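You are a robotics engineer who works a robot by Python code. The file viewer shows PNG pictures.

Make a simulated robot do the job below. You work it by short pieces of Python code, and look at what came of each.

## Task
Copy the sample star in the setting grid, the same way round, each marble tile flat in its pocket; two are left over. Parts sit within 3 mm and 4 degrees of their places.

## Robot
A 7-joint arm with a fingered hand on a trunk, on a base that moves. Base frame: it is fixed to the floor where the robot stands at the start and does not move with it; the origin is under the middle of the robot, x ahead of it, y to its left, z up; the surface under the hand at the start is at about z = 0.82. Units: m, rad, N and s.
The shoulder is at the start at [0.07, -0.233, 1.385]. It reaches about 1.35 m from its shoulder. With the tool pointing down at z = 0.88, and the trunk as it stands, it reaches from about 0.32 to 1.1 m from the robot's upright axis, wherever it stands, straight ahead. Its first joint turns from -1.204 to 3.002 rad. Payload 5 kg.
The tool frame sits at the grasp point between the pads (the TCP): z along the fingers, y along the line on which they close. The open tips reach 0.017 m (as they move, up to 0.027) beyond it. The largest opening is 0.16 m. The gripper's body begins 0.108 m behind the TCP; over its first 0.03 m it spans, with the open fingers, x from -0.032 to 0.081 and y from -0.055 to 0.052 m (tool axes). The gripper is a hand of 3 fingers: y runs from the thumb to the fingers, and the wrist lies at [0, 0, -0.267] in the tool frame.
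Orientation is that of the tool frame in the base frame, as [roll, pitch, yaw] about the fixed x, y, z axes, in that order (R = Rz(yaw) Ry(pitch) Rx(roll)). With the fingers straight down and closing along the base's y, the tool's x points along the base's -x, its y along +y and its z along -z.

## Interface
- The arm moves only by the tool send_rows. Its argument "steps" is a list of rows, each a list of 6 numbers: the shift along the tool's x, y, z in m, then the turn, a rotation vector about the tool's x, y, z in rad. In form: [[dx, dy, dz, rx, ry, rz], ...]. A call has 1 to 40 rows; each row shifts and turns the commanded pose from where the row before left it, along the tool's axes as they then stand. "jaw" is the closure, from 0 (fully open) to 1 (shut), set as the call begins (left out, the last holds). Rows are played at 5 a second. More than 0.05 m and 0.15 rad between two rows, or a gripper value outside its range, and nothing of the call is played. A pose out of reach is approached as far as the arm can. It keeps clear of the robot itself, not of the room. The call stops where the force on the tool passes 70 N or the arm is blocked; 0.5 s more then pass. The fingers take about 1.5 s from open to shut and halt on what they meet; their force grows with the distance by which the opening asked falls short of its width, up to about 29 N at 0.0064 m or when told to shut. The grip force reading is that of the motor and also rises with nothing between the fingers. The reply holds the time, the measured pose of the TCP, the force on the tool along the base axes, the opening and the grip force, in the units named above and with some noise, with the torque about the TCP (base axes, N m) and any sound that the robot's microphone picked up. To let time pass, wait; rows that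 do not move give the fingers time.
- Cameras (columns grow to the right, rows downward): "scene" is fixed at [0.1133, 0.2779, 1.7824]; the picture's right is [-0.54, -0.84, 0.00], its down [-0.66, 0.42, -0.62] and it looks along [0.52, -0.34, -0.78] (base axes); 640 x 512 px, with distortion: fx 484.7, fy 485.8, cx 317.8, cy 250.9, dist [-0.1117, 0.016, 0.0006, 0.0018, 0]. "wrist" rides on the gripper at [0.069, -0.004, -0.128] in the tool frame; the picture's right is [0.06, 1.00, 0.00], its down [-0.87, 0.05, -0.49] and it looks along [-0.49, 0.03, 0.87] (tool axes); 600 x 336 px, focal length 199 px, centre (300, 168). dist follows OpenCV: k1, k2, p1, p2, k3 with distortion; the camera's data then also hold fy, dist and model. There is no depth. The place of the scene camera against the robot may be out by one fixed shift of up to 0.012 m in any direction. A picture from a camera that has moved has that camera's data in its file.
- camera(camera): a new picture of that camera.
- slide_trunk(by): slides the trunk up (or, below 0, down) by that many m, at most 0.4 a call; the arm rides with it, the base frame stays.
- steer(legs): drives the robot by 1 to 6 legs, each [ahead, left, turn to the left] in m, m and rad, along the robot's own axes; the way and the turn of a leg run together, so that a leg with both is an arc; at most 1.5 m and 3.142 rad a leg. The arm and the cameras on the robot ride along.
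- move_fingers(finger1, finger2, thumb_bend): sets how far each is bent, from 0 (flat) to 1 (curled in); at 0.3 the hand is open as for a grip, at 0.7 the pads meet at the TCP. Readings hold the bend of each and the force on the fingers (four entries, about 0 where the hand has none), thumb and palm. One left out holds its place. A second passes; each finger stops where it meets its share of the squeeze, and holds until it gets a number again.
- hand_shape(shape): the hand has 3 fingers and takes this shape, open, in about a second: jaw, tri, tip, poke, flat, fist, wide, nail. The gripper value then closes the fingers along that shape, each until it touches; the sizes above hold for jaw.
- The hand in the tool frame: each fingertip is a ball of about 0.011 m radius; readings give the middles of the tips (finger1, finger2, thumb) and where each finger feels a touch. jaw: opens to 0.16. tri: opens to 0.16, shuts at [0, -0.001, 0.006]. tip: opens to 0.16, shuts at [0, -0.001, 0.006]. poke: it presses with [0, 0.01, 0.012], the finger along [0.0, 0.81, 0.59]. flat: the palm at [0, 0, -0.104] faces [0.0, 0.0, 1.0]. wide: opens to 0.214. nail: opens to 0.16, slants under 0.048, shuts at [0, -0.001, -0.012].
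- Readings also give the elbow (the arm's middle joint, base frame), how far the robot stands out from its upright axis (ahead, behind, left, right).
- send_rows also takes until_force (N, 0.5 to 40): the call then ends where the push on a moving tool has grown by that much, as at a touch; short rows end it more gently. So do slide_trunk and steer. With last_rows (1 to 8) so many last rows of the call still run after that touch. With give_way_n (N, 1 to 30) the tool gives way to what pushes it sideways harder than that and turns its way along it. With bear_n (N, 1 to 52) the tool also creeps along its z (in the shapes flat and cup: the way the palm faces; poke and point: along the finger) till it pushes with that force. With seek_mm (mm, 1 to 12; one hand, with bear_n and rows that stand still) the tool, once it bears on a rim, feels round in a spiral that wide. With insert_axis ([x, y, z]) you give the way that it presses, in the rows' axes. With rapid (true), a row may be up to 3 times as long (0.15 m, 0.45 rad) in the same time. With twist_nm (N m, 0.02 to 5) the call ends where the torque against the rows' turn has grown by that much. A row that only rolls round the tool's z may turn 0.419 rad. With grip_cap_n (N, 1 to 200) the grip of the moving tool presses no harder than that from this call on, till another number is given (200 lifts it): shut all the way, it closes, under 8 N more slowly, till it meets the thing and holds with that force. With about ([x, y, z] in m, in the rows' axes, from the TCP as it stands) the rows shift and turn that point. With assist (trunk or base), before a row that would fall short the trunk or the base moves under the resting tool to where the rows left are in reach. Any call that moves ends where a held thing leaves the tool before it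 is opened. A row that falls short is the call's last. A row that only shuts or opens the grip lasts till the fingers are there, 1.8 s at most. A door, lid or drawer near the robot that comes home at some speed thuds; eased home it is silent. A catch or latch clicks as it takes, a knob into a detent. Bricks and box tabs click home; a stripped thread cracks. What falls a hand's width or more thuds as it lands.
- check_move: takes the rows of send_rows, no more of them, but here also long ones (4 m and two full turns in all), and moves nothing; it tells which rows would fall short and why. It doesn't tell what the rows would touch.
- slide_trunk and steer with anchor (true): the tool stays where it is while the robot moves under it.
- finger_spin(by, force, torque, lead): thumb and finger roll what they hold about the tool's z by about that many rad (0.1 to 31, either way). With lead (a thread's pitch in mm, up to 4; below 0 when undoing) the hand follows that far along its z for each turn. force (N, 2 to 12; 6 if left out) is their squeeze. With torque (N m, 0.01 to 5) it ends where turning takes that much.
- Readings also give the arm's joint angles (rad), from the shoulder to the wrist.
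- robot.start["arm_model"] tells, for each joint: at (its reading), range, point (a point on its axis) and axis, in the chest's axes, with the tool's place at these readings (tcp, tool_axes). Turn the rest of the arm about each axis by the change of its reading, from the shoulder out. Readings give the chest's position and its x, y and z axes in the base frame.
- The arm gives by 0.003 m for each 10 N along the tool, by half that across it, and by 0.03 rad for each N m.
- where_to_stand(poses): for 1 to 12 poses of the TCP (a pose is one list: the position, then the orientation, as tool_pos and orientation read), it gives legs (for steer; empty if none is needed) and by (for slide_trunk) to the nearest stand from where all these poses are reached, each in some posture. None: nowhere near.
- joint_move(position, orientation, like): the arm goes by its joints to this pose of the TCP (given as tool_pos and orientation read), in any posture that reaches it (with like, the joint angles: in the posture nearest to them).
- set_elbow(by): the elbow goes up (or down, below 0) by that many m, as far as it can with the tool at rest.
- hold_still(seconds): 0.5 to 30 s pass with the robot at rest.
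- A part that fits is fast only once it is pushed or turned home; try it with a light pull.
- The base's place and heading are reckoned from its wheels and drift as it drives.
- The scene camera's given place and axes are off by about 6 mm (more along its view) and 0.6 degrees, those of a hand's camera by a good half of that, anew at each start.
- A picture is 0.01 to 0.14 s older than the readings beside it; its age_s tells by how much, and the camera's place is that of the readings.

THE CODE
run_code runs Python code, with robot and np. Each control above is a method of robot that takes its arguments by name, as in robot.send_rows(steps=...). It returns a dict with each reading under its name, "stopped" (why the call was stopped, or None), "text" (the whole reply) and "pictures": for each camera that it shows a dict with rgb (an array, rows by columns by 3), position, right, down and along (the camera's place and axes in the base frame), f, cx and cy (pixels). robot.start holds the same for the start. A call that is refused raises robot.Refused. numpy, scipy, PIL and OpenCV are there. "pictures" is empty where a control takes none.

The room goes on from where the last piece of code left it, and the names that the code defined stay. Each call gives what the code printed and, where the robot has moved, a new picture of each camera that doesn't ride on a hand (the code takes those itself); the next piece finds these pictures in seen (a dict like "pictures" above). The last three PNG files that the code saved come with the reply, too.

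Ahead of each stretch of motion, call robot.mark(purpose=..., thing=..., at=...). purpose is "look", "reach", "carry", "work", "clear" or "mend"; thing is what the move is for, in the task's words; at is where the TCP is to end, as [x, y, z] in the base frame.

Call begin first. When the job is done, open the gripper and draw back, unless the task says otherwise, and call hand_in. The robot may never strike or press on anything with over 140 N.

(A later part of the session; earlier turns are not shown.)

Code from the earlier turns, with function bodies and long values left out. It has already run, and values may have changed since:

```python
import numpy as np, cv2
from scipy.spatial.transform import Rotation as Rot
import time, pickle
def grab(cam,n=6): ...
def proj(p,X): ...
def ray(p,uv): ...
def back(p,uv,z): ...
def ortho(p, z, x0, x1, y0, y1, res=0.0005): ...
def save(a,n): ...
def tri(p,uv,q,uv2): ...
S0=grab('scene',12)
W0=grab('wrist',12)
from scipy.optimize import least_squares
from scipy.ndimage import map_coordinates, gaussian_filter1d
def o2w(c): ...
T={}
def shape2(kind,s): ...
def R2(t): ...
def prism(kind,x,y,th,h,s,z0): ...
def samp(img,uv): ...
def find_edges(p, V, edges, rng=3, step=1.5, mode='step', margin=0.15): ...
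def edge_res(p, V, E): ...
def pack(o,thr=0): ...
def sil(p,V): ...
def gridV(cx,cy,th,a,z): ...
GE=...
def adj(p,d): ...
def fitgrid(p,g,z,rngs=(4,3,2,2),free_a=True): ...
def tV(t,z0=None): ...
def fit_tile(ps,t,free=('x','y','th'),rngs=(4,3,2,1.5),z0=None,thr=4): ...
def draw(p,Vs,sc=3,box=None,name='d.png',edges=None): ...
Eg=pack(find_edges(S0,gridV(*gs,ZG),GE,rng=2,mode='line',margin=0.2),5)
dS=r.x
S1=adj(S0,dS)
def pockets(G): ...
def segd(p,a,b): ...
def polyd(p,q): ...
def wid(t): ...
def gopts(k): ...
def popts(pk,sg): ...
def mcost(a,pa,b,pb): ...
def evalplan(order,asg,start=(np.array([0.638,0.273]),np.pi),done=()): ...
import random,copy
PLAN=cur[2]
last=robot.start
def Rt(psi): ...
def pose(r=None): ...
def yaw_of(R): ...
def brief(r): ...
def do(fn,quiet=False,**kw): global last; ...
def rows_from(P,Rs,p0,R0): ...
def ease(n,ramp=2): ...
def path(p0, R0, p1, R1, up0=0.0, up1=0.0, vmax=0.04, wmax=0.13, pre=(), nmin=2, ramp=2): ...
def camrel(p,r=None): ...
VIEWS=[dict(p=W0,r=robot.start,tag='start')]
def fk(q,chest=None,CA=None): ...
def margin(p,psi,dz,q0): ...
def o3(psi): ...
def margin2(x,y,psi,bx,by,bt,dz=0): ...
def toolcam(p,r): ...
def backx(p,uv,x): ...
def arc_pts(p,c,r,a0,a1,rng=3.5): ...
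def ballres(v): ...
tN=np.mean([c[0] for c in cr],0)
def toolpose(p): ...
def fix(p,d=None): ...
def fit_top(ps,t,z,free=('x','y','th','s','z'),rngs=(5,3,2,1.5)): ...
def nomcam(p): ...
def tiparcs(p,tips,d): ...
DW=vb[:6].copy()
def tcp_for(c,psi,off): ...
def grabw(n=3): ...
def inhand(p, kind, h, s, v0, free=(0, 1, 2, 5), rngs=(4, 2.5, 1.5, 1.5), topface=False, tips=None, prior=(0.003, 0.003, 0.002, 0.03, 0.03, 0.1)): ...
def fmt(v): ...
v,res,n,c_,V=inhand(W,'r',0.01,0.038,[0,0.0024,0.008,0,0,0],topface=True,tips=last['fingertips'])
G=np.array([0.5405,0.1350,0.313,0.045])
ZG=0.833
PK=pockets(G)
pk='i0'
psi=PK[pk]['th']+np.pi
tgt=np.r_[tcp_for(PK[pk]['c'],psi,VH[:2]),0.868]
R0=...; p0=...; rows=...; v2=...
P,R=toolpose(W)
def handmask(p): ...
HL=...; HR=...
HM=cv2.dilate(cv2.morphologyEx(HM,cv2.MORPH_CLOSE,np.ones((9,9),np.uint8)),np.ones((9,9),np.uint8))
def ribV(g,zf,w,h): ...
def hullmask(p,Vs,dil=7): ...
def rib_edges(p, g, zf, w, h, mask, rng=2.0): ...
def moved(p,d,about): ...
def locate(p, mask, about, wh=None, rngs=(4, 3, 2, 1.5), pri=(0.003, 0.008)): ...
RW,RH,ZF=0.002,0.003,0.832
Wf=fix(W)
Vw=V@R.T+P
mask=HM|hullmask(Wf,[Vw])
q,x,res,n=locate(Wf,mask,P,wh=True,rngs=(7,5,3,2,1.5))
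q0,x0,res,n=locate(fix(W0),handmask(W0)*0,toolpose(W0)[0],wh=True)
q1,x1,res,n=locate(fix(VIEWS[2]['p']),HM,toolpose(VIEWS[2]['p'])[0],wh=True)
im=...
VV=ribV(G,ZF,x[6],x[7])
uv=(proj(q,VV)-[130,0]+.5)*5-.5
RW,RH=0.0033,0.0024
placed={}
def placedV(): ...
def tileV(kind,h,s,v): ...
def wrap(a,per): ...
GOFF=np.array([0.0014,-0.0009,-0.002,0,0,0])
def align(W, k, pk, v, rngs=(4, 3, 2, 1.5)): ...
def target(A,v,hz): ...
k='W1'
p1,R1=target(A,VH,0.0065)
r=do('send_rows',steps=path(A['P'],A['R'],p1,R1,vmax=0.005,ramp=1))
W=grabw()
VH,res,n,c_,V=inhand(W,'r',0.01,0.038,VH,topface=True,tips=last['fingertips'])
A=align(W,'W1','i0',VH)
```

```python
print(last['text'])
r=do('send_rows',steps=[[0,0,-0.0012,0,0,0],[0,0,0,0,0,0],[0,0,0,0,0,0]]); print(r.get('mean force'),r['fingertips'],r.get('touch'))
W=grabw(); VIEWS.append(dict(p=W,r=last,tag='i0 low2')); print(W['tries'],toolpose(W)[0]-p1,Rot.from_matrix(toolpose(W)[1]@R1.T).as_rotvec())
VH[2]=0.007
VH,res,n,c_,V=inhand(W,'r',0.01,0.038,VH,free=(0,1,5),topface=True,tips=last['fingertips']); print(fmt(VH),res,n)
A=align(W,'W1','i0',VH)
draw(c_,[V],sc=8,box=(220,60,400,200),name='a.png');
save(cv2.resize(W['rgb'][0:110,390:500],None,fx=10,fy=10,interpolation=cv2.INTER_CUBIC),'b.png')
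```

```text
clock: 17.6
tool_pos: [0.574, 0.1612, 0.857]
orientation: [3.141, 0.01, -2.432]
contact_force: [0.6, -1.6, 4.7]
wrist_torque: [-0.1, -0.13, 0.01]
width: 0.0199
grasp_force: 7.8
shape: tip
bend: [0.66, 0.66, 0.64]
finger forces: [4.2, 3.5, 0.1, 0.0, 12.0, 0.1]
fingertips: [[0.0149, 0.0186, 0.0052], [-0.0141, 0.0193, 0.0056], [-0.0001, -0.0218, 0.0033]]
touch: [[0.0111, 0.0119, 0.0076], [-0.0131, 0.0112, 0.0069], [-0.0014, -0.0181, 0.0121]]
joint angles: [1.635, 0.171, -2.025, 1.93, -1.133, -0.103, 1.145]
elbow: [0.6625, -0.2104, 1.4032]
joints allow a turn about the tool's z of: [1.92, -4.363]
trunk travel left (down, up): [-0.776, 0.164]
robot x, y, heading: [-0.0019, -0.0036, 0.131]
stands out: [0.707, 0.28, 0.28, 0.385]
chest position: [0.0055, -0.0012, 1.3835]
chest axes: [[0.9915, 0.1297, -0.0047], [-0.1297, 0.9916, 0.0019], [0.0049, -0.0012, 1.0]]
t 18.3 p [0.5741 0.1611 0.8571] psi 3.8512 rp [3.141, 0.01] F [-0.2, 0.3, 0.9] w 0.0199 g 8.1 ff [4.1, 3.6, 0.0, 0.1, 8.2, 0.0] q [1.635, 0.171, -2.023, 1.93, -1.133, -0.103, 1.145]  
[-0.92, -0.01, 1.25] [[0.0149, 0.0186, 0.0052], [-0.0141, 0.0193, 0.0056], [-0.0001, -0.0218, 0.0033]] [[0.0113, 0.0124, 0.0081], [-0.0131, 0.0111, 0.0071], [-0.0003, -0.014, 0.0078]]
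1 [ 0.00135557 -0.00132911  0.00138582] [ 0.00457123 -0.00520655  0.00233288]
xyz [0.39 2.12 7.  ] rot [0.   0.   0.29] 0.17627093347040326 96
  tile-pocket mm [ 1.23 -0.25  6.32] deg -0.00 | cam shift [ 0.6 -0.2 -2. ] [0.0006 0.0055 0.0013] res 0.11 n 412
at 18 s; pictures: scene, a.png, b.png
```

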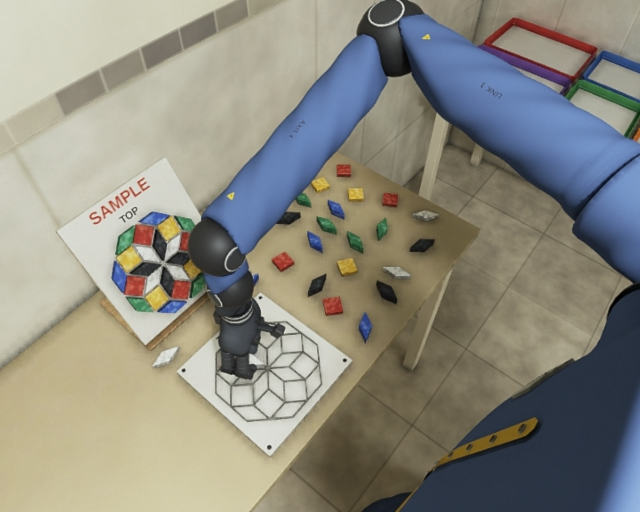

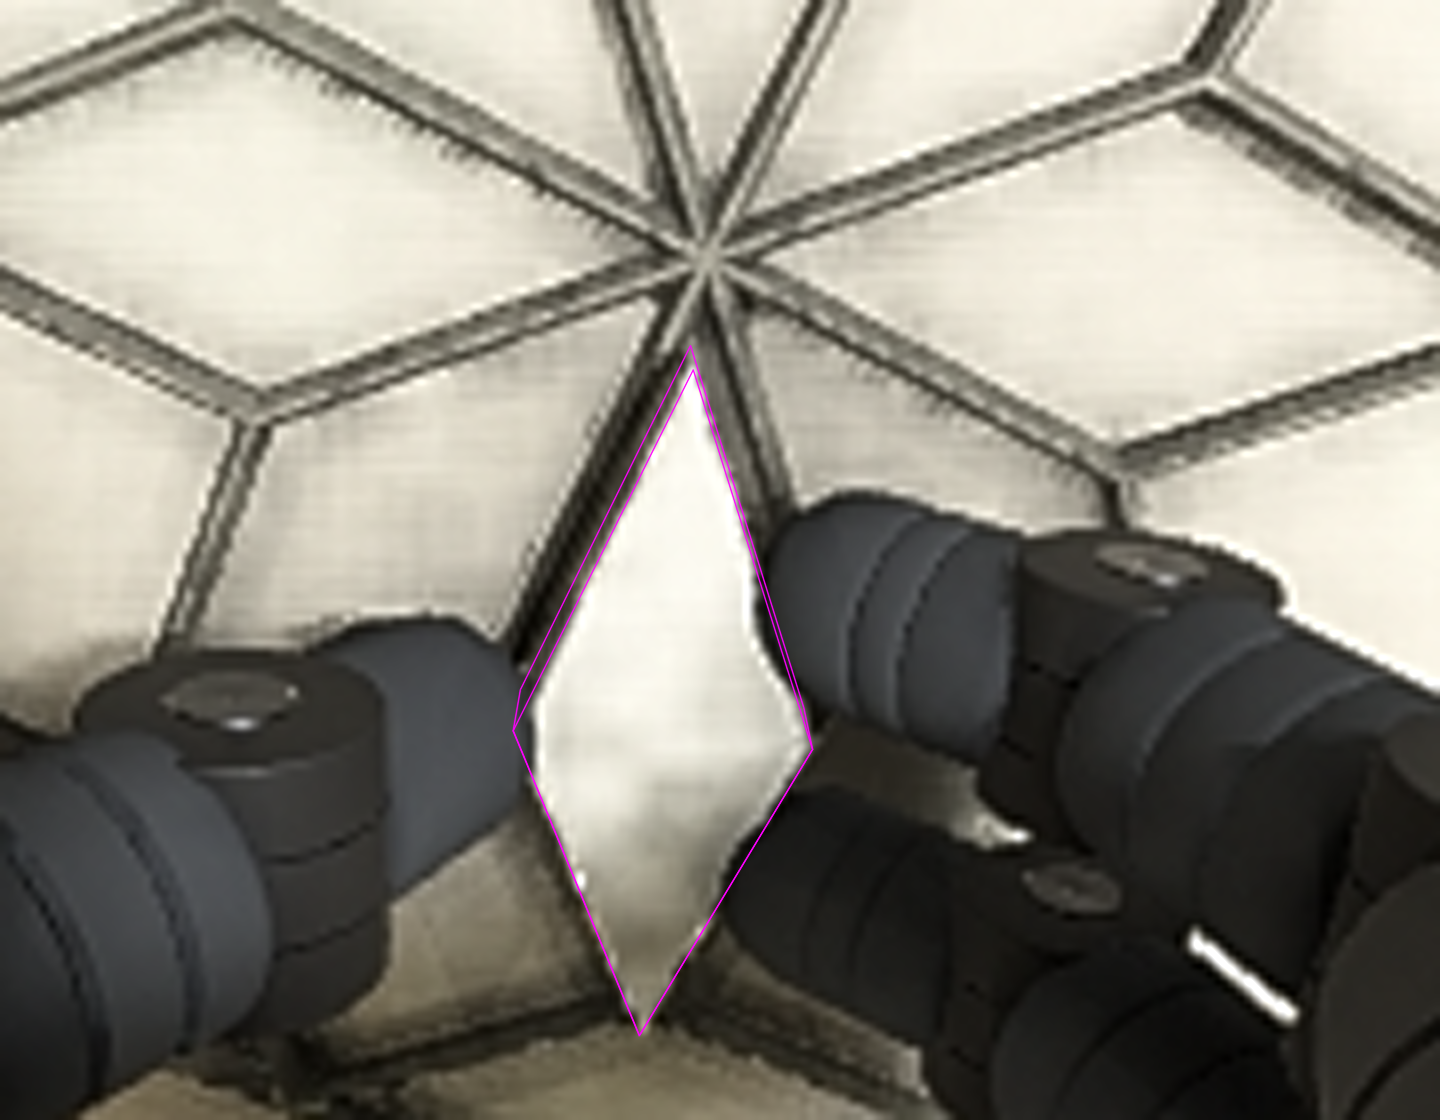

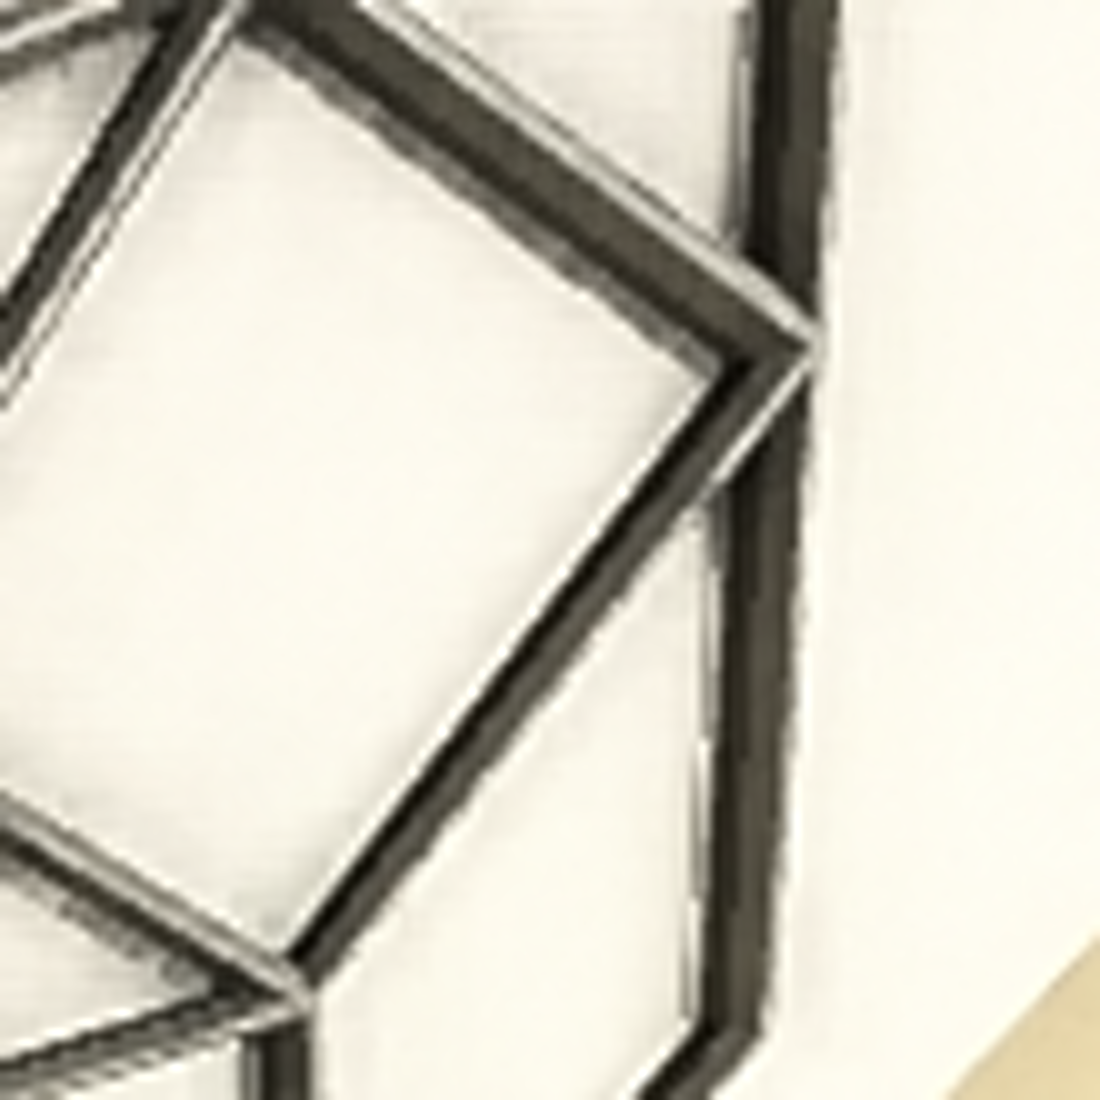

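```python
d=A['R'].T@np.array([-A['e'][0],-A['e'][1],0.0003])
r=do('send_rows',steps=[list(map(float,np.r_[d,0,0,0])),[0]*6,[0]*6]); print(r.get('mean force'))
W=grabw(); print(W['tries'],toolpose(W)[0]-p1)
A=align(W,'W1','i0',VH)
if np.linalg.norm(A['e'][:2])<0.0008:
    robot.mark(purpose='clear',thing='white marble tile',at=[float(x) for x in pose()[0]+[0,0,0.03]])
    r=do('send_rows',steps=[[0]*6],jaw=0.82); print(r['text'])
    W=grabw(); placed['i0']='W1'
    q,x,res,n=locate(moved(fix(W),GOFF,A['c']),HM|hullmask(fix(W),placedV()),A['c']); print(x.round(4),res,n)
    t=dict(T['W1'],x=PK['i0']['c'][0],y=PK['i0']['c'][1],th=PK['i0']['th'])
    t=fit_top([q],t,ZF+0.01,free=('x','y','th','z'),rngs=(3,2,1.5)); print(t,PK['i0'])
    draw(q,placedV(),sc=8,box=(220,60,400,200),name='a.png');
```

```text
t 19.0 p [0.5727 0.1611 0.8575] psi 3.8512 rp [3.141, 0.01] F [-0.3, 0.4, 0.5] w 0.0199 g 8.1 ff [3.7, 3.4, 0.0, 0.1, 7.7, 0.1] q [1.635, 0.171, -2.023, 1.93, -1.133, -0.103, 1.147]  
[0.26, -0.4, 0.27]
1 [0.00105867 0.00014266 0.00131478]
  tile-pocket mm [0.45 0.11 6.37] deg 0.01 | cam shift [ 0.1 -1.4 -1.9] [0.0004 0.0067 0.001 ] res 0.11 n 409
t 20.0 p [0.5727 0.1612 0.8576] psi 3.8512 rp [3.141, 0.01] F [0.4, -0.4, 0.5] w 0.0276 g 0.1 ff [0.0, 0.0, 0.0, 0.0, 0.3, 0.0] q [1.635, 0.171, -2.023, 1.93, -1.133, -0.103, 1.147]  
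clock: 20.0
tool_pos: [0.5727, 0.1612, 0.8576]
orientation: [3.141, 0.01, -2.432]
contact_force: [0.4, -0.4, 0.5]
mean force: [0.07, 0.01, 0.47]
wrist_torque: [-0.02, 0.02, -0.04]
width: 0.0276
grasp_force: 0.1
shape: tip
bend: [0.63, 0.63, 0.62]
finger forces: [0.0, 0.0, 0.0, 0.0, 0.3, 0.0]
fingertips: [[0.0152, 0.024, 0.0076], [-0.0143, 0.0232, 0.0062], [0.0, -0.0273, 0.005]]
touch: [-, -, [-0.005, -0.0307, 0.0189]]
joint angles: [1.635, 0.171, -2.023, 1.93, -1.133, -0.103, 1.147]
elbow: [0.6625, -0.2104, 1.4032]
joints allow a turn about the tool's z of: [1.92, -4.363]
trunk travel left (down, up): [-0.776, 0.164]
robot x, y, heading: [-0.0019, -0.0036, 0.131]
stands out: [0.707, 0.28, 0.28, 0.385]
chest position: [0.0056, -0.0012, 1.3834]
chest axes: [[0.9915, 0.1297, -0.0048], [-0.1297, 0.9916, 0.0018], [0.0049, -0.0012, 1.0]]
[-0.0012 -0.0004  0.0002 -0.0002  0.0071  0.001   0.0033  0.0024] 0.11822919956918687 396
{'kind': 'r', 'x': np.float64(0.5717866099144309), 'y': np.float64(0.16215471966458786), 'th': np.float64(0.7180464350718544), 'h': 0.01, 's': 0.038, 'res': np.float64(0.16191266729376774), 'n': 41, 'z': np.float64(0.8437479425585959)} {'c': array([0.57214484, 0.16196386]), 'th': np.float64(0.7056990816987241), 'col': 'W', 'kind': 'r'}
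at 20 s; pictures: scene, a.png
```

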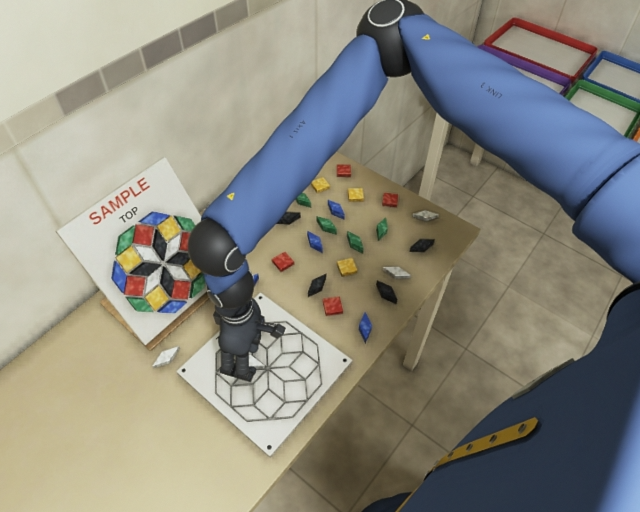

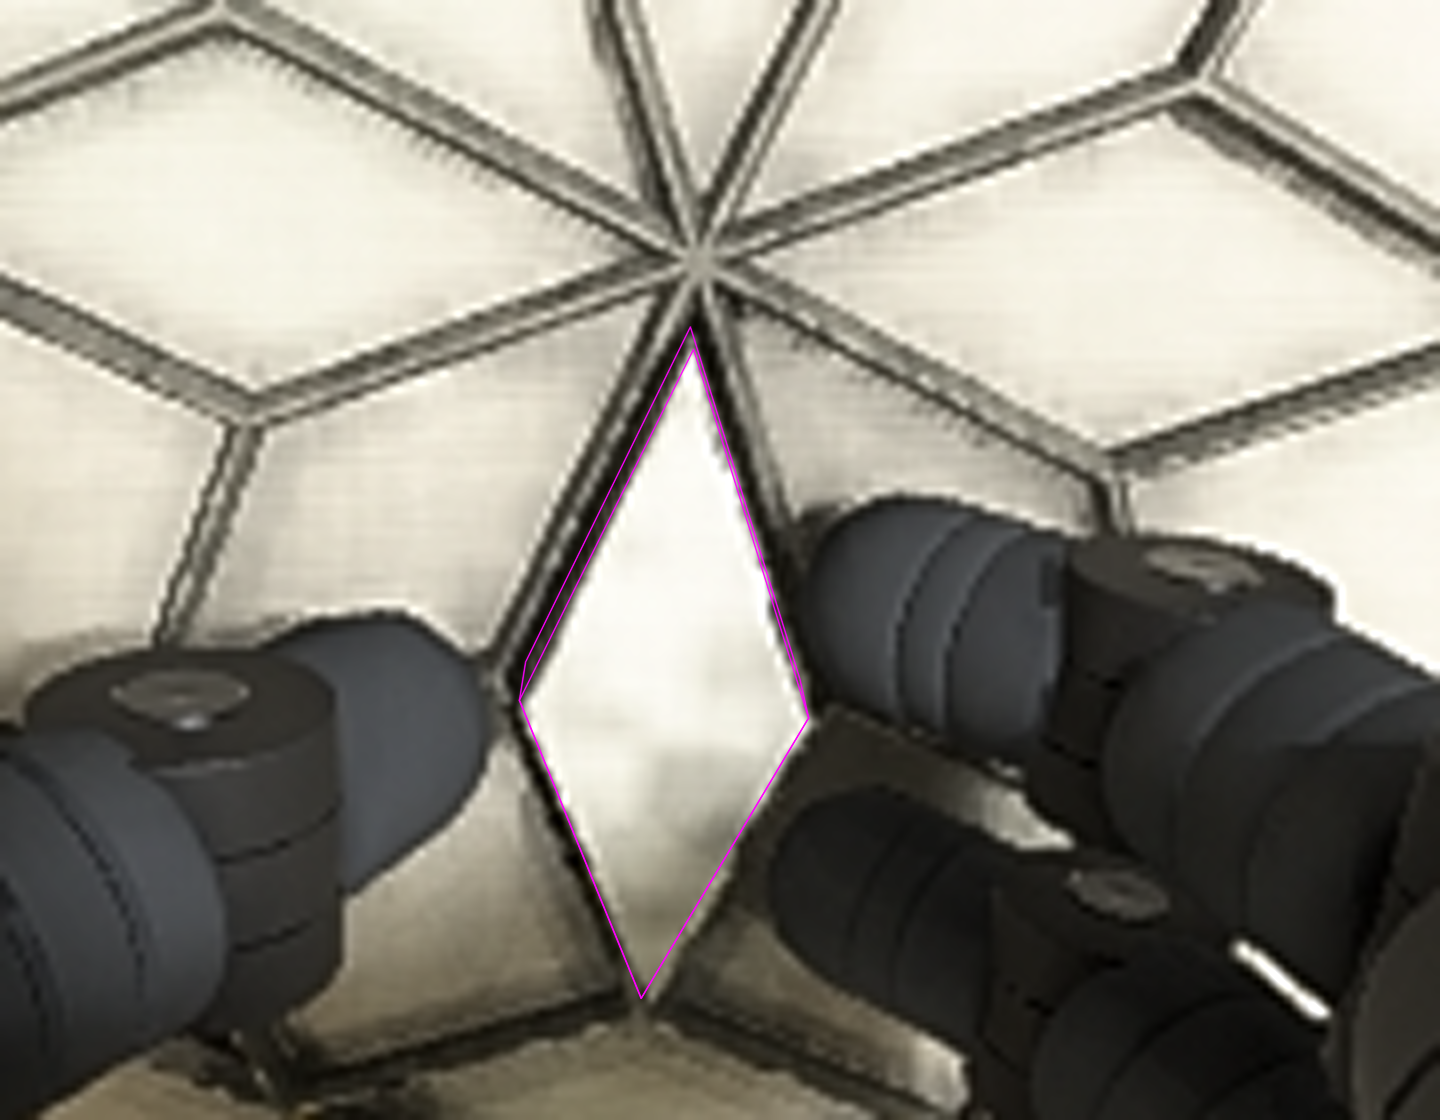

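```python
G=np.array([0.5395,0.1358,0.3125,0.045]); ZF=0.834; ZT=0.822; ZG=ZF+0.002; GOFF=np.zeros(6); PK=pockets(G)
# board outline
def boardV(b,z=None):
    q=np.array([[b[0],b[2]],[b[0],-b[3]],[-b[1],-b[3]],[-b[1],b[2]]])@R2(G[2]).T+G[:2]; return np.c_[q,np.full(4,ZF if z is None else z)]
Q4=[(0,1),(1,2),(2,3),(3,0)]
def unmasked(o,mask): return [e for e in o if not mask[int(np.clip(e[2][1],0,mask.shape[0]-1)),int(np.clip(e[2][0],0,mask.shape[1]-1))]]
def seg_edges(p,V,edges,rng,mask,nseg=8,step=3):
    # long edges, cut in pieces so that parts behind the camera or outside do no harm
    out=[]
    for i,j in edges:
        for s in range(nseg):
            U=np.array([V[i]+(V[j]-V[i])*s/nseg,V[i]+(V[j]-V[i])*(s+1)/nseg])
            if ((U-p['position'])@p['along']).min()<0.03: continue
            out+=[(i,j,e[2],e[3]) for e in find_edges(p,U,[(0,1)],rng=rng,step=step,margin=0.1)]
    return unmasked(out,mask)
BD=np.full(4,0.13)
for vw in (VIEWS[0],VIEWS[2],VIEWS[-3],VIEWS[-1]):
    p=fix(vw['p']); m=HM*(vw['tag']!='start')|hullmask(p,placedV())*(vw['tag'][0]=='i'); q,x,res,n=locate(p,m,toolpose(vw['p'])[0]); b=BD.copy()
    for rng in (4,2,1.5):
        E=pack(seg_edges(q,boardV(b),Q4,rng,m),8); b=least_squares(lambda v:np.r_[edge_res(q,boardV(v),E),(v-BD)/0.01],b,loss='soft_l1',f_scale=0.3,x_scale=0.001).x
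    print(vw['tag'],b.round(4),np.bincount(E[0],minlength=4),x.round(4),'vis-read',((toolpose(vw['p'])[0]+x[:3]-pose(vw['r'])[0])*1000).round(1))
# scene camera anew, from the grid and from tiles seen by the corrected wrist camera
TW={}
for kk in ['K1','K2','B1','B3','B4','G2','G3','G4','R1','R3','R4']:
    TW[kk]=fit_tile([fix(W0)],dict(T[kk],x=T[kk]['x']+0.004),rngs=(3,2,1.5))
Et={kk:pack(find_edges(S1,tV(u,0.82),sil(S1,tV(u,0.82)),rng=1.5,step=1),4) for kk in TW for u in [fit_tile([S1],T[kk],z0=0.82,rngs=(2.5,1.5))]}
r=least_squares(lambda d:np.r_[edge_res(adj(S0,d),gridV(*G,ZG),Eg)/0.2,np.concatenate([edge_res(adj(S0,d),tV(TW[kk]),Et[kk]) for kk in TW])/2.0,d[:3]/0.008,d[3:]/0.008],dS,loss='soft_l1'); dS2=r.x; print(dS2.round(4))
S1n=adj(S0,dS2)
def vis_edges(c,V,top):
    s=[tuple(e) for e in sil(c,V)]; uv=proj(c,V); ed=[]
    for i,j in Q4:
        d=uv[j]-uv[i]; nn=np.array([-d[1],d[0]])/np.linalg.norm(d); gap=abs(((uv[i+4]+uv[j+4]-uv[i]-uv[j])/2)@nn)
        if (i+4,j+4) in s or (j+4,i+4) in s:
            if gap>2.8: ed+=[(i,j),(i+4,j+4)] if top else [(i+4,j+4)]
            else: ed+=[(i,j)] if top else [(i+4,j+4)]
        else: ed+=[(i,j)]
    return ed+([] if top else [e for e in s if abs(e[0]-e[1])==4])
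def gradimg(p):
    g=cv2.GaussianBlur(p['rgb'].astype(np.float32),(0,0),0.6); return cv2.Sobel(g,cv2.CV_32F,1,0,ksize=1)/2,cv2.Sobel(g,cv2.CV_32F,0,1,ksize=1)/2
def find_tile(c,t,top,mask=None,z0=None,dr=0.006,dth=0.1,fine=(1.5,1.25,1.25)):
    t=dict(t); gx,gy=gradimg(c); V=tV(t,z0); ed=vis_edges(c,V,top); best=(-1,)
    if mask is None: mask=np.zeros(gx.shape[:2],np.uint8)
    f=np.linspace(0.08,0.92,14)[:,None]; D=np.array([[a,b,0] for a in np.arange(-dr,dr+1e-9,0.0006) for b in np.arange(-dr,dr+1e-9,0.0006)])
    for th in t['th']+np.arange(-dth,dth+1e-9,0.025):
        V=tV(dict(t,th=th),z0); uv=proj(c,V); sc=0
        for i,j in ed:
            d=uv[j]-uv[i]; L=np.linalg.norm(d); nn=np.array([-d[1],d[0]])/L
            U=proj(c,(V[i]+f*(V[j]-V[i]))[None]+D[:,None]).astype(np.float32)
            g=np.linalg.norm(cv2.remap(gx,U[...,0],U[...,1],cv2.INTER_LINEAR)*nn[0]+cv2.remap(gy,U[...,0],U[...,1],cv2.INTER_LINEAR)*nn[1],axis=-1)
            m=cv2.remap(mask,U[...,0],U[...,1],cv2.INTER_NEAREST)
            sc=sc+np.where(m>0,3.0,np.sqrt(g)).mean(1)*L
        if sc.max()>best[0]: best=(sc.max(),th,D[sc.argmax()])
    t['th']=best[1]; t['x']+=best[2][0]; t['y']+=best[2][1]
    for rng in fine:
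        V=tV(t,z0); E=pack(unmasked(find_edges(c,V,vis_edges(c,V,top),rng=rng,step=1.0,margin=0.08),mask),4); v0=np.array([t['x'],t['y'],t['th']])
        r=least_squares(lambda v:np.r_[edge_res(c,tV(dict(t,x=v[0],y=v[1],th=v[2]),z0),E),(v-v0)/[0.003,0.003,0.1]],v0,loss='soft_l1',f_scale=0.4,x_scale=[.001,.001,.03]); t['x'],t['y'],t['th']=r.x
    t['res']=np.median(abs(r.fun)); t['n']=len(r.fun); return t
for kk,t in T.items():
    if kk=='W1': continue
    q=back(S1n,proj(S1,[t['x']-0.0025,t['y']-0.002*(t['y']<0.1),0.826]),0.828); t['x'],t['y']=q[:2]
    T[kk]=find_tile(S1n,t,kk[0] in 'WYS',dr=0.008,dth=0.2)
    print(kk,np.round([T[kk][a] for a in('x','y','th','res')],4),np.round([(TW[kk][a]-T[kk][a])*1000 for a in 'xy'],1) if kk in TW else '')
draw(S1n,[tV(t) for t in T.values()],sc=5,box=(140,130,460,380),name='a.png');
```

```text
start [0.1339 0.13   0.1297 0.1293] [ 6 32  0 22] [-0.0005 -0.0003  0.0018  0.0037  0.0014  0.0001  0.0033  0.0024] vis-read [-0.8 -0.4  1.4]
W1 hover2 [0.1292 0.13   0.1319 0.13  ] [ 7  0  0 49] [-0.0008 -0.0013 -0.0014 -0.0008  0.0048  0.003   0.0033  0.0024] vis-read [-0.8 -1.1 -1.1]
i0 hover [0.1316 0.13   0.1289 0.1286] [ 4 42  0 53] [ 0.0004 -0.0001  0.      0.0012  0.0054 -0.0006  0.0033  0.0024] vis-read [ 0.3 -0.6 -0.1]
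i0 low2 [0.1309 0.13   0.1287 0.1285] [ 3 43  0 55] [-0.0003  0.0005 -0.      0.0006  0.0055  0.0008  0.0033  0.0024] vis-read [-0.  -0.   0.2]
[ 0.0075  0.0038 -0.0022 -0.0011  0.0043  0.0019]
W2 [ 0.6831  0.3091 -1.3656  0.0688] 
W3 [ 0.593  -0.2514 -2.523   0.0832] 
W4 [ 0.6993 -0.4336 -2.1469  0.1569] 
K1 [ 0.6632 -0.0664 -1.2386  0.0933] [0.7 0.1]
K2 [ 0.5595 -0.193   3.2436  0.0567] [0.8 0.5]
K3 [ 0.6221 -0.3554 -1.7772  0.0409] 
K4 [ 0.8841 -0.1162 -1.8104  0.0858] 
B1 [ 0.753   0.0715 -1.3258  0.082 ] [ 0.3 -0.9]
B2 [ 0.5108 -0.096  -0.5944  0.0666] 
B3 [ 0.7776 -0.1327  3.1699  0.1079] [ 0.7 -0.4]
B4 [ 0.8418 -0.2401  3.2367  0.0486] [ 1.4 -1.2]
G1 [ 0.9242 -0.1837 -2.8934  0.0546] 
G2 [ 0.8082 -0.1882 -2.8658  0.0937] [ 1.3 -0.6]
G3 [ 0.7222 -0.2179  3.1481  0.1734] [ 0.7 -0.3]
G4 [ 0.7207 -0.3024 -0.915   0.0723] [ 0.5 -0. ]
P [ 1.0492 -0.1607 -1.9421  0.2582] 
R1 [ 0.5982 -0.0673 -1.9751  0.1814] [ 0.5 -0.2]
R2 [ 0.7703 -0.035  -1.4904  0.0989] 
R3 [ 0.7955 -0.3882 -2.3238  0.1319] [ 0.3 -1.5]
R4 [ 0.9601 -0.3477 -2.1727  0.1929] [ 1.5 -2.1]
Y1 [ 0.672  -0.1588 -1.8643  0.1283] 
Y2 [ 0.8621 -0.3206 -2.1082  0.1791] 
Y3 [ 0.9472 -0.2587 -1.675   0.0634] 
Y4 [ 1.065  -0.3076 -1.6981  0.1151] 
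S [ 0.9438 -0.0039 -1.0773  0.2022]
at 20 s; pictures: a.png
```

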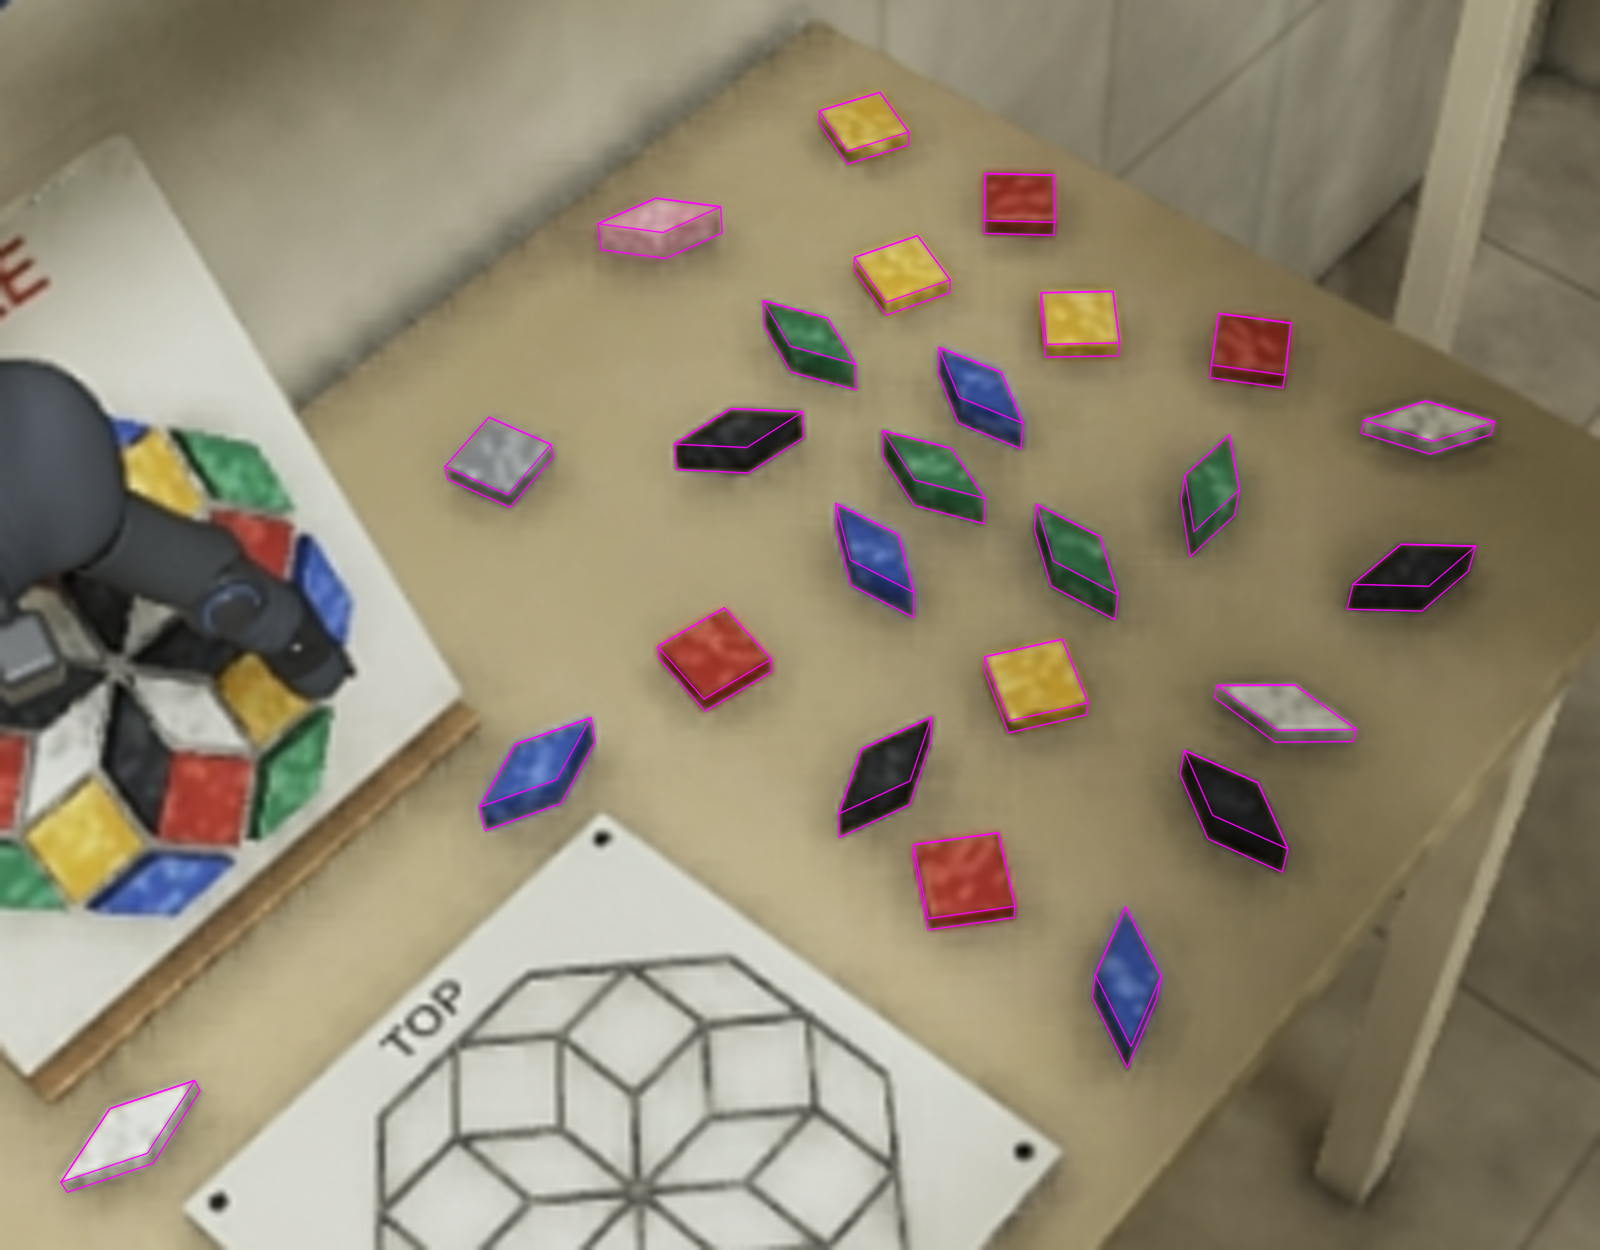

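```python
def ribV2(m):
    w,h1,h2=m[:3]; V=gridV(*G,ZF); A=V[[e[0] for e in GE]]; B=V[[e[1] for e in GE]]; d=(B-A)/G[3]; n=np.c_[-d[:,1],d[:,0],np.zeros(len(d))]*w/2; u=np.array([0,0,h1]); t=np.array([0,0,h2])
    return np.stack([A+n,B+n,A+n+u,B+n+u,A+t,B+t,A-n+u,B-n+u,A-n,B-n],1).reshape(-1,3)
def rib_edges2(p,m,mask,rng):
    V=ribV2(m); out=[]; gray=p['rgb'].mean(-1); H,Wd=gray.shape; ts=np.arange(-rng-1,rng+1.01,0.25)
    for k in range(len(GE)):
        B=V[10*k:10*k+10]
        if ((B-p['position'])@p['along']).min()<0.03: continue
        uv=proj(p,B); d=uv[1]-uv[0]; L=np.linalg.norm(d); d/=L; n=np.array([-d[1],d[0]])
        s=((uv[0::2]+uv[1::2])/2-uv[0])@n
        for j,sg in ((s.argmax(),1),(s.argmin(),-1)):
            f=np.linspace(0.22,0.78,9); P=proj(p,B[2*j]+f[:,None]*(B[2*j+1]-B[2*j]))
            ok=(P[:,0]>5)&(P[:,0]<Wd-6)&(P[:,1]>5)&(P[:,1]<H-6); P=P[ok]
            P=P[mask[P[:,1].astype(int),P[:,0].astype(int)]==0]
            if not len(P): continue
            pr=0
            for o in (-1,0,1):
                U=P[:,None,:]+o*d+ts[None,:,None]*n*sg; pr=pr+map_coordinates(gray,[U[...,1],U[...,0]],order=1,mode='nearest')/3
            gr=gaussian_filter1d(pr,2.0,axis=1,order=1,mode='nearest')*4; kk=gr[:,4:-4].argmax(1)+4; r=np.arange(len(P))
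            a,b,c=gr[r,kk-1],gr[r,kk],gr[r,kk+1]; off=(0.5*(a-c)/np.minimum(a-2*b+c,-1e-9)).clip(-1,1)
            for q,t,bb,k_ in zip(P,ts[kk]+off*0.25-m[4],b,kk):
                if 4<k_<len(ts)-5 and bb>10: out.append((10*k+2*j,10*k+2*j+1,q+t*n*sg,bb))
    return pack(out)
vs=[VIEWS[0],VIEWS[2],VIEWS[-3],VIEWS[-1]]; M=np.array([0.003,0.003,0.0055,0.13,0.0]); X=np.zeros((4,6)); X[:,2]=0.001
ps=[fix(v['p']) for v in vs]; ab=[toolpose(v['p'])[0] for v in vs]; ms=[(HM*(v['tag']!='start')|hullmask(p,placedV())*(v['tag'][0]=='i')) for v,p in zip(vs,ps)]
for rng in (3,2,1.5,1.5):
    Es=[(rib_edges2(moved(p,x,a),M,m,rng),pack(seg_edges(moved(p,x,a),boardV(np.full(4,M[3])),Q4,rng,m),8)) for p,x,a,m in zip(ps,X,ab,ms)]
    def f(y):
        m=y[:4]; Vr=ribV2(m); Vb=boardV(np.full(4,m[3])); o=[]
        for p,x,a,E in zip(ps,y[4:].reshape(4,6),ab,Es):
            q=moved(p,x,a); o+=[edge_res(q,Vr,E[0]),edge_res(q,Vb,E[1]),x[:3]/0.003,x[3:]/0.008]
        return np.concatenate(o)
    r=least_squares(f,np.r_[M[:4],X.ravel()],loss='soft_l1',f_scale=0.3,x_scale=np.r_[[.001]*4,([.001]*3+[.005]*3)*4]); M[:4]=r.x[:4]; X=r.x[4:].reshape(4,6)
    print(M.round(4),np.median(abs(r.fun)),r.cost)
print(X.round(4))
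for v,x in zip(vs,X): print(v['tag'],(toolpose(v['p'])[1].T@x[3:]).round(4),((toolpose(v['p'])[0]+x[:3]-pose(v['r'])[0])*1000).round(1))
```

```text
[0.0031 0.0025 0.0052 0.1291 0.    ] 0.17497524186871644 126.0676047370558
[0.0032 0.0025 0.0051 0.129  0.    ] 0.1450490637153236 87.72441425008704
[0.0031 0.0029 0.0051 0.129  0.    ] 0.12976137278205926 53.102789137804734
[0.0032 0.0028 0.0049 0.1289 0.    ] 0.1269088059251386 49.345878019965404
[[-0.0001 -0.0005  0.0016  0.004   0.0025 -0.0003]
 [ 0.0023 -0.0063 -0.0034  0.0027  0.0061 -0.0008]
 [ 0.0004 -0.0001  0.0002  0.0007  0.0039 -0.0011]
 [-0.0002  0.0005  0.0002  0.0003  0.0045  0.    ]]
start [-0.004   0.0025  0.0003] [-0.4 -0.7  1.1]
W1 hover2 [-0.0022  0.0062  0.0008] [ 2.3 -6.1 -3.1]
i0 hover [-0.003   0.0025  0.0011] [ 0.2 -0.6  0.1]
i0 low2 [-0.0032  0.0032  0.    ] [-0.  -0.1  0.5]
at 20 s; pictures: none, as the robot has not moved
```

```python
rho=np.array([-0.0032,0.003,0.0005]); DW=np.r_[DW[:3]+np.cross(rho,tN+DW[:3]),DW[3:]+rho]; print(DW.round(4))
M=np.array([0.0031,0.0028,0.005,0.129,0.0]); VR=ribV2(M); VB=boardV(np.full(4,M[3]))
stand=np.array([[0.721,0.335],[0.802,0.079],[1.0,0.145],[0.92,0.40]]); board=VB[:,:2]
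def tipxy(t,psi):
    R=Rt(psi)[:2,:2]; L=[(0.015,0.0245),(-0.0145,0.0245),(0,-0.0285)] if t['kind']=='r' else [(0.015,0.034),(-0.0145,0.034),(0,-0.036)]
    return [np.array([t['x'],t['y']])+R@(np.array(l)-[0,0.0022*(t['kind']=='r')]) for l in L]
def gopts(k):
    t=T[k]; o=[]
    for psi in [t['th']+n*(np.pi if t['kind']=='r' else np.pi/2) for n in range(-1,8)]:
        if not 2.2<psi<(4.9 if k=='Y4' else 5.8): continue
        tp=tipxy(t,psi); obs={j:tV(T[j])[:4,:2] for j in T if j not in(k,'W1')}; obs.update(stand=stand,board=board)
        cl={j:min(polyd(c,q)-rr for c,rr in zip(tp,(0.0105,0.0105,0.012))) for j,q in obs.items()}
        o.append((psi,0,{j:v for j,v in cl.items() if v<0.012}))
    return o
GO={k:gopts(k) for k in T if k not in ('P','S','W1')}
for k in GO: print(k,[(round(float(a),2),{j:round(v*1000) for j,v in c.items()}) for a,sg,c in GO[k]])
def psi_a(n): return G[2]+(n+1 if n%2==0 else n-1)*np.pi/4+np.pi/2
mate={1:2,2:1,3:4,4:3,5:6,6:5,7:0,0:7}
def popts(pk,filled):
    if pk[0]=='s' and 's%d'%mate[int(pk[1])] in filled: c=[psi_a(int(pk[1]))+2*np.pi*n for n in range(-2,3)]
    else: c=[PK[pk]['th']+n*np.pi for n in range(-3,4)]
    return [a for a in c if 2.2<a<5.9]
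def evalplan(order,asg,start,done,filled):
    st=[(0,start[1],[])]; pos=start[0]; gone=set(done); filled=set(filled)
    for k in order:
        c=np.array([T[k]['x'],T[k]['y']]); pk=asg[k]; pc=PK[pk]['c']; new=[]
        for psi,sg,cl in GO[k]:
            pen=sum(max(0,0.010-v)*300 for j,v in cl.items() if j not in gone)
            b=min(st,key=lambda s:s[0]+mcost(pos,s[1],c,psi)); c0=b[0]+mcost(pos,b[1],c,psi)+pen+0.15*abs(psi-3.9)
            for p2 in popts(pk,filled): new.append((c0+mcost(c,psi,pc,p2)+0.15*abs(p2-4.2),p2,b[2]+[(k,pk,psi,p2)]))
        if not new: return (1e3,0,[])
        st=new; pos=pc; gone.add(k); filled.add(pk)
    return min(st,key=lambda s:s[0])
groups=[['W3','W4','W2'],['B2','B1','B4','B3'],['Y2','R2','R1','Y1','R4','Y3','Y4','R3'],['K1','K4','K3','K2','G4','G2','G3','G1']]
asg={p[0]:p[1] for p in PLAN}; args=((PK['i0']['c'],3.85),['W1'],['i0'])
cur=evalplan(sum(groups,[]),asg,*args); t0=time.time()
while time.time()-t0<40:
    g2=copy.deepcopy(groups); a2=dict(asg); gi=random.choice([0,1,2,2,2,3,3]); i,j=random.sample(range(len(g2[gi])),2); u=random.random(); a,b=g2[gi][i],g2[gi][j]
    if u<0.67 and a[0]==b[0]: a2[a],a2[b]=a2[b],a2[a]
    if u>0.33 or a[0]!=b[0]: g2[gi][i],g2[gi][j]=b,a
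    n=evalplan(sum(g2,[]),a2,*args)
    if n[0]<cur[0]+0.5*(1-(time.time()-t0)/35)*random.random(): cur,groups,asg=n,g2,a2
PLAN=cur[2]; print(cur[0])
for p in PLAN: print(p[0],p[1],PK[p[1]]['col'],np.round(p[2:],2))
```

```text
[-0.0045  0.0001 -0.0059 -0.0006  0.0011 -0.0003]
W2 [(4.92, {'stand': 1})]
W3 [(3.76, {})]
W4 [(4.14, {})]
K1 [(5.04, {'R1': 3})]
K2 [(3.24, {})]
K3 [(4.51, {})]
K4 [(4.47, {})]
B1 [(4.96, {'stand': 6})]
B2 [(2.55, {}), (5.69, {})]
B3 [(3.17, {})]
B4 [(3.24, {'G2': 11})]
G1 [(3.39, {'Y3': 11})]
G2 [(3.42, {'B4': 6})]
G3 [(3.15, {})]
G4 [(2.23, {}), (5.37, {})]
R1 [(2.74, {}), (4.31, {'K1': 9})]
R2 [(3.22, {}), (4.79, {})]
R3 [(2.39, {}), (3.96, {}), (5.53, {})]
R4 [(2.54, {}), (4.11, {}), (5.68, {})]
Y1 [(2.85, {}), (4.42, {})]
Y2 [(2.6, {}), (4.17, {}), (5.75, {})]
Y3 [(3.04, {}), (4.61, {})]
Y4 [(3.01, {}), (4.59, {})]
149.92400205665066
W3 i4 W [3.76 3.85]
W4 i6 W [4.14 5.42]
W2 i2 W [4.92 5.42]
B2 o3 B [5.69 4.63]
B1 o7 B [4.96 4.63]
B4 o5 B [3.24 3.06]
B3 o1 B [3.17 3.06]
Y3 s7 Y [3.04 3.45]
R2 s0 R [3.22 2.67]
R1 s4 R [2.74 2.67]
Y1 s3 Y [2.85 3.45]
R3 s6 R [3.96 4.24]
Y4 s1 Y [4.59 5.02]
R4 s2 R [4.11 4.24]
Y2 s5 Y [4.17 5.02]
K1 i1 K [5.04 4.63]
K4 i5 K [4.47 4.63]
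K3 i7 K [4.51 3.06]
G1 o6 G [3.39 3.85]
G2 o2 G [3.42 3.85]
K2 i3 K [3.24 3.06]
G3 o4 G [3.15 2.28]
G4 o0 G [2.23 2.28]
at 20 s; pictures: none, as the robot has not moved
```

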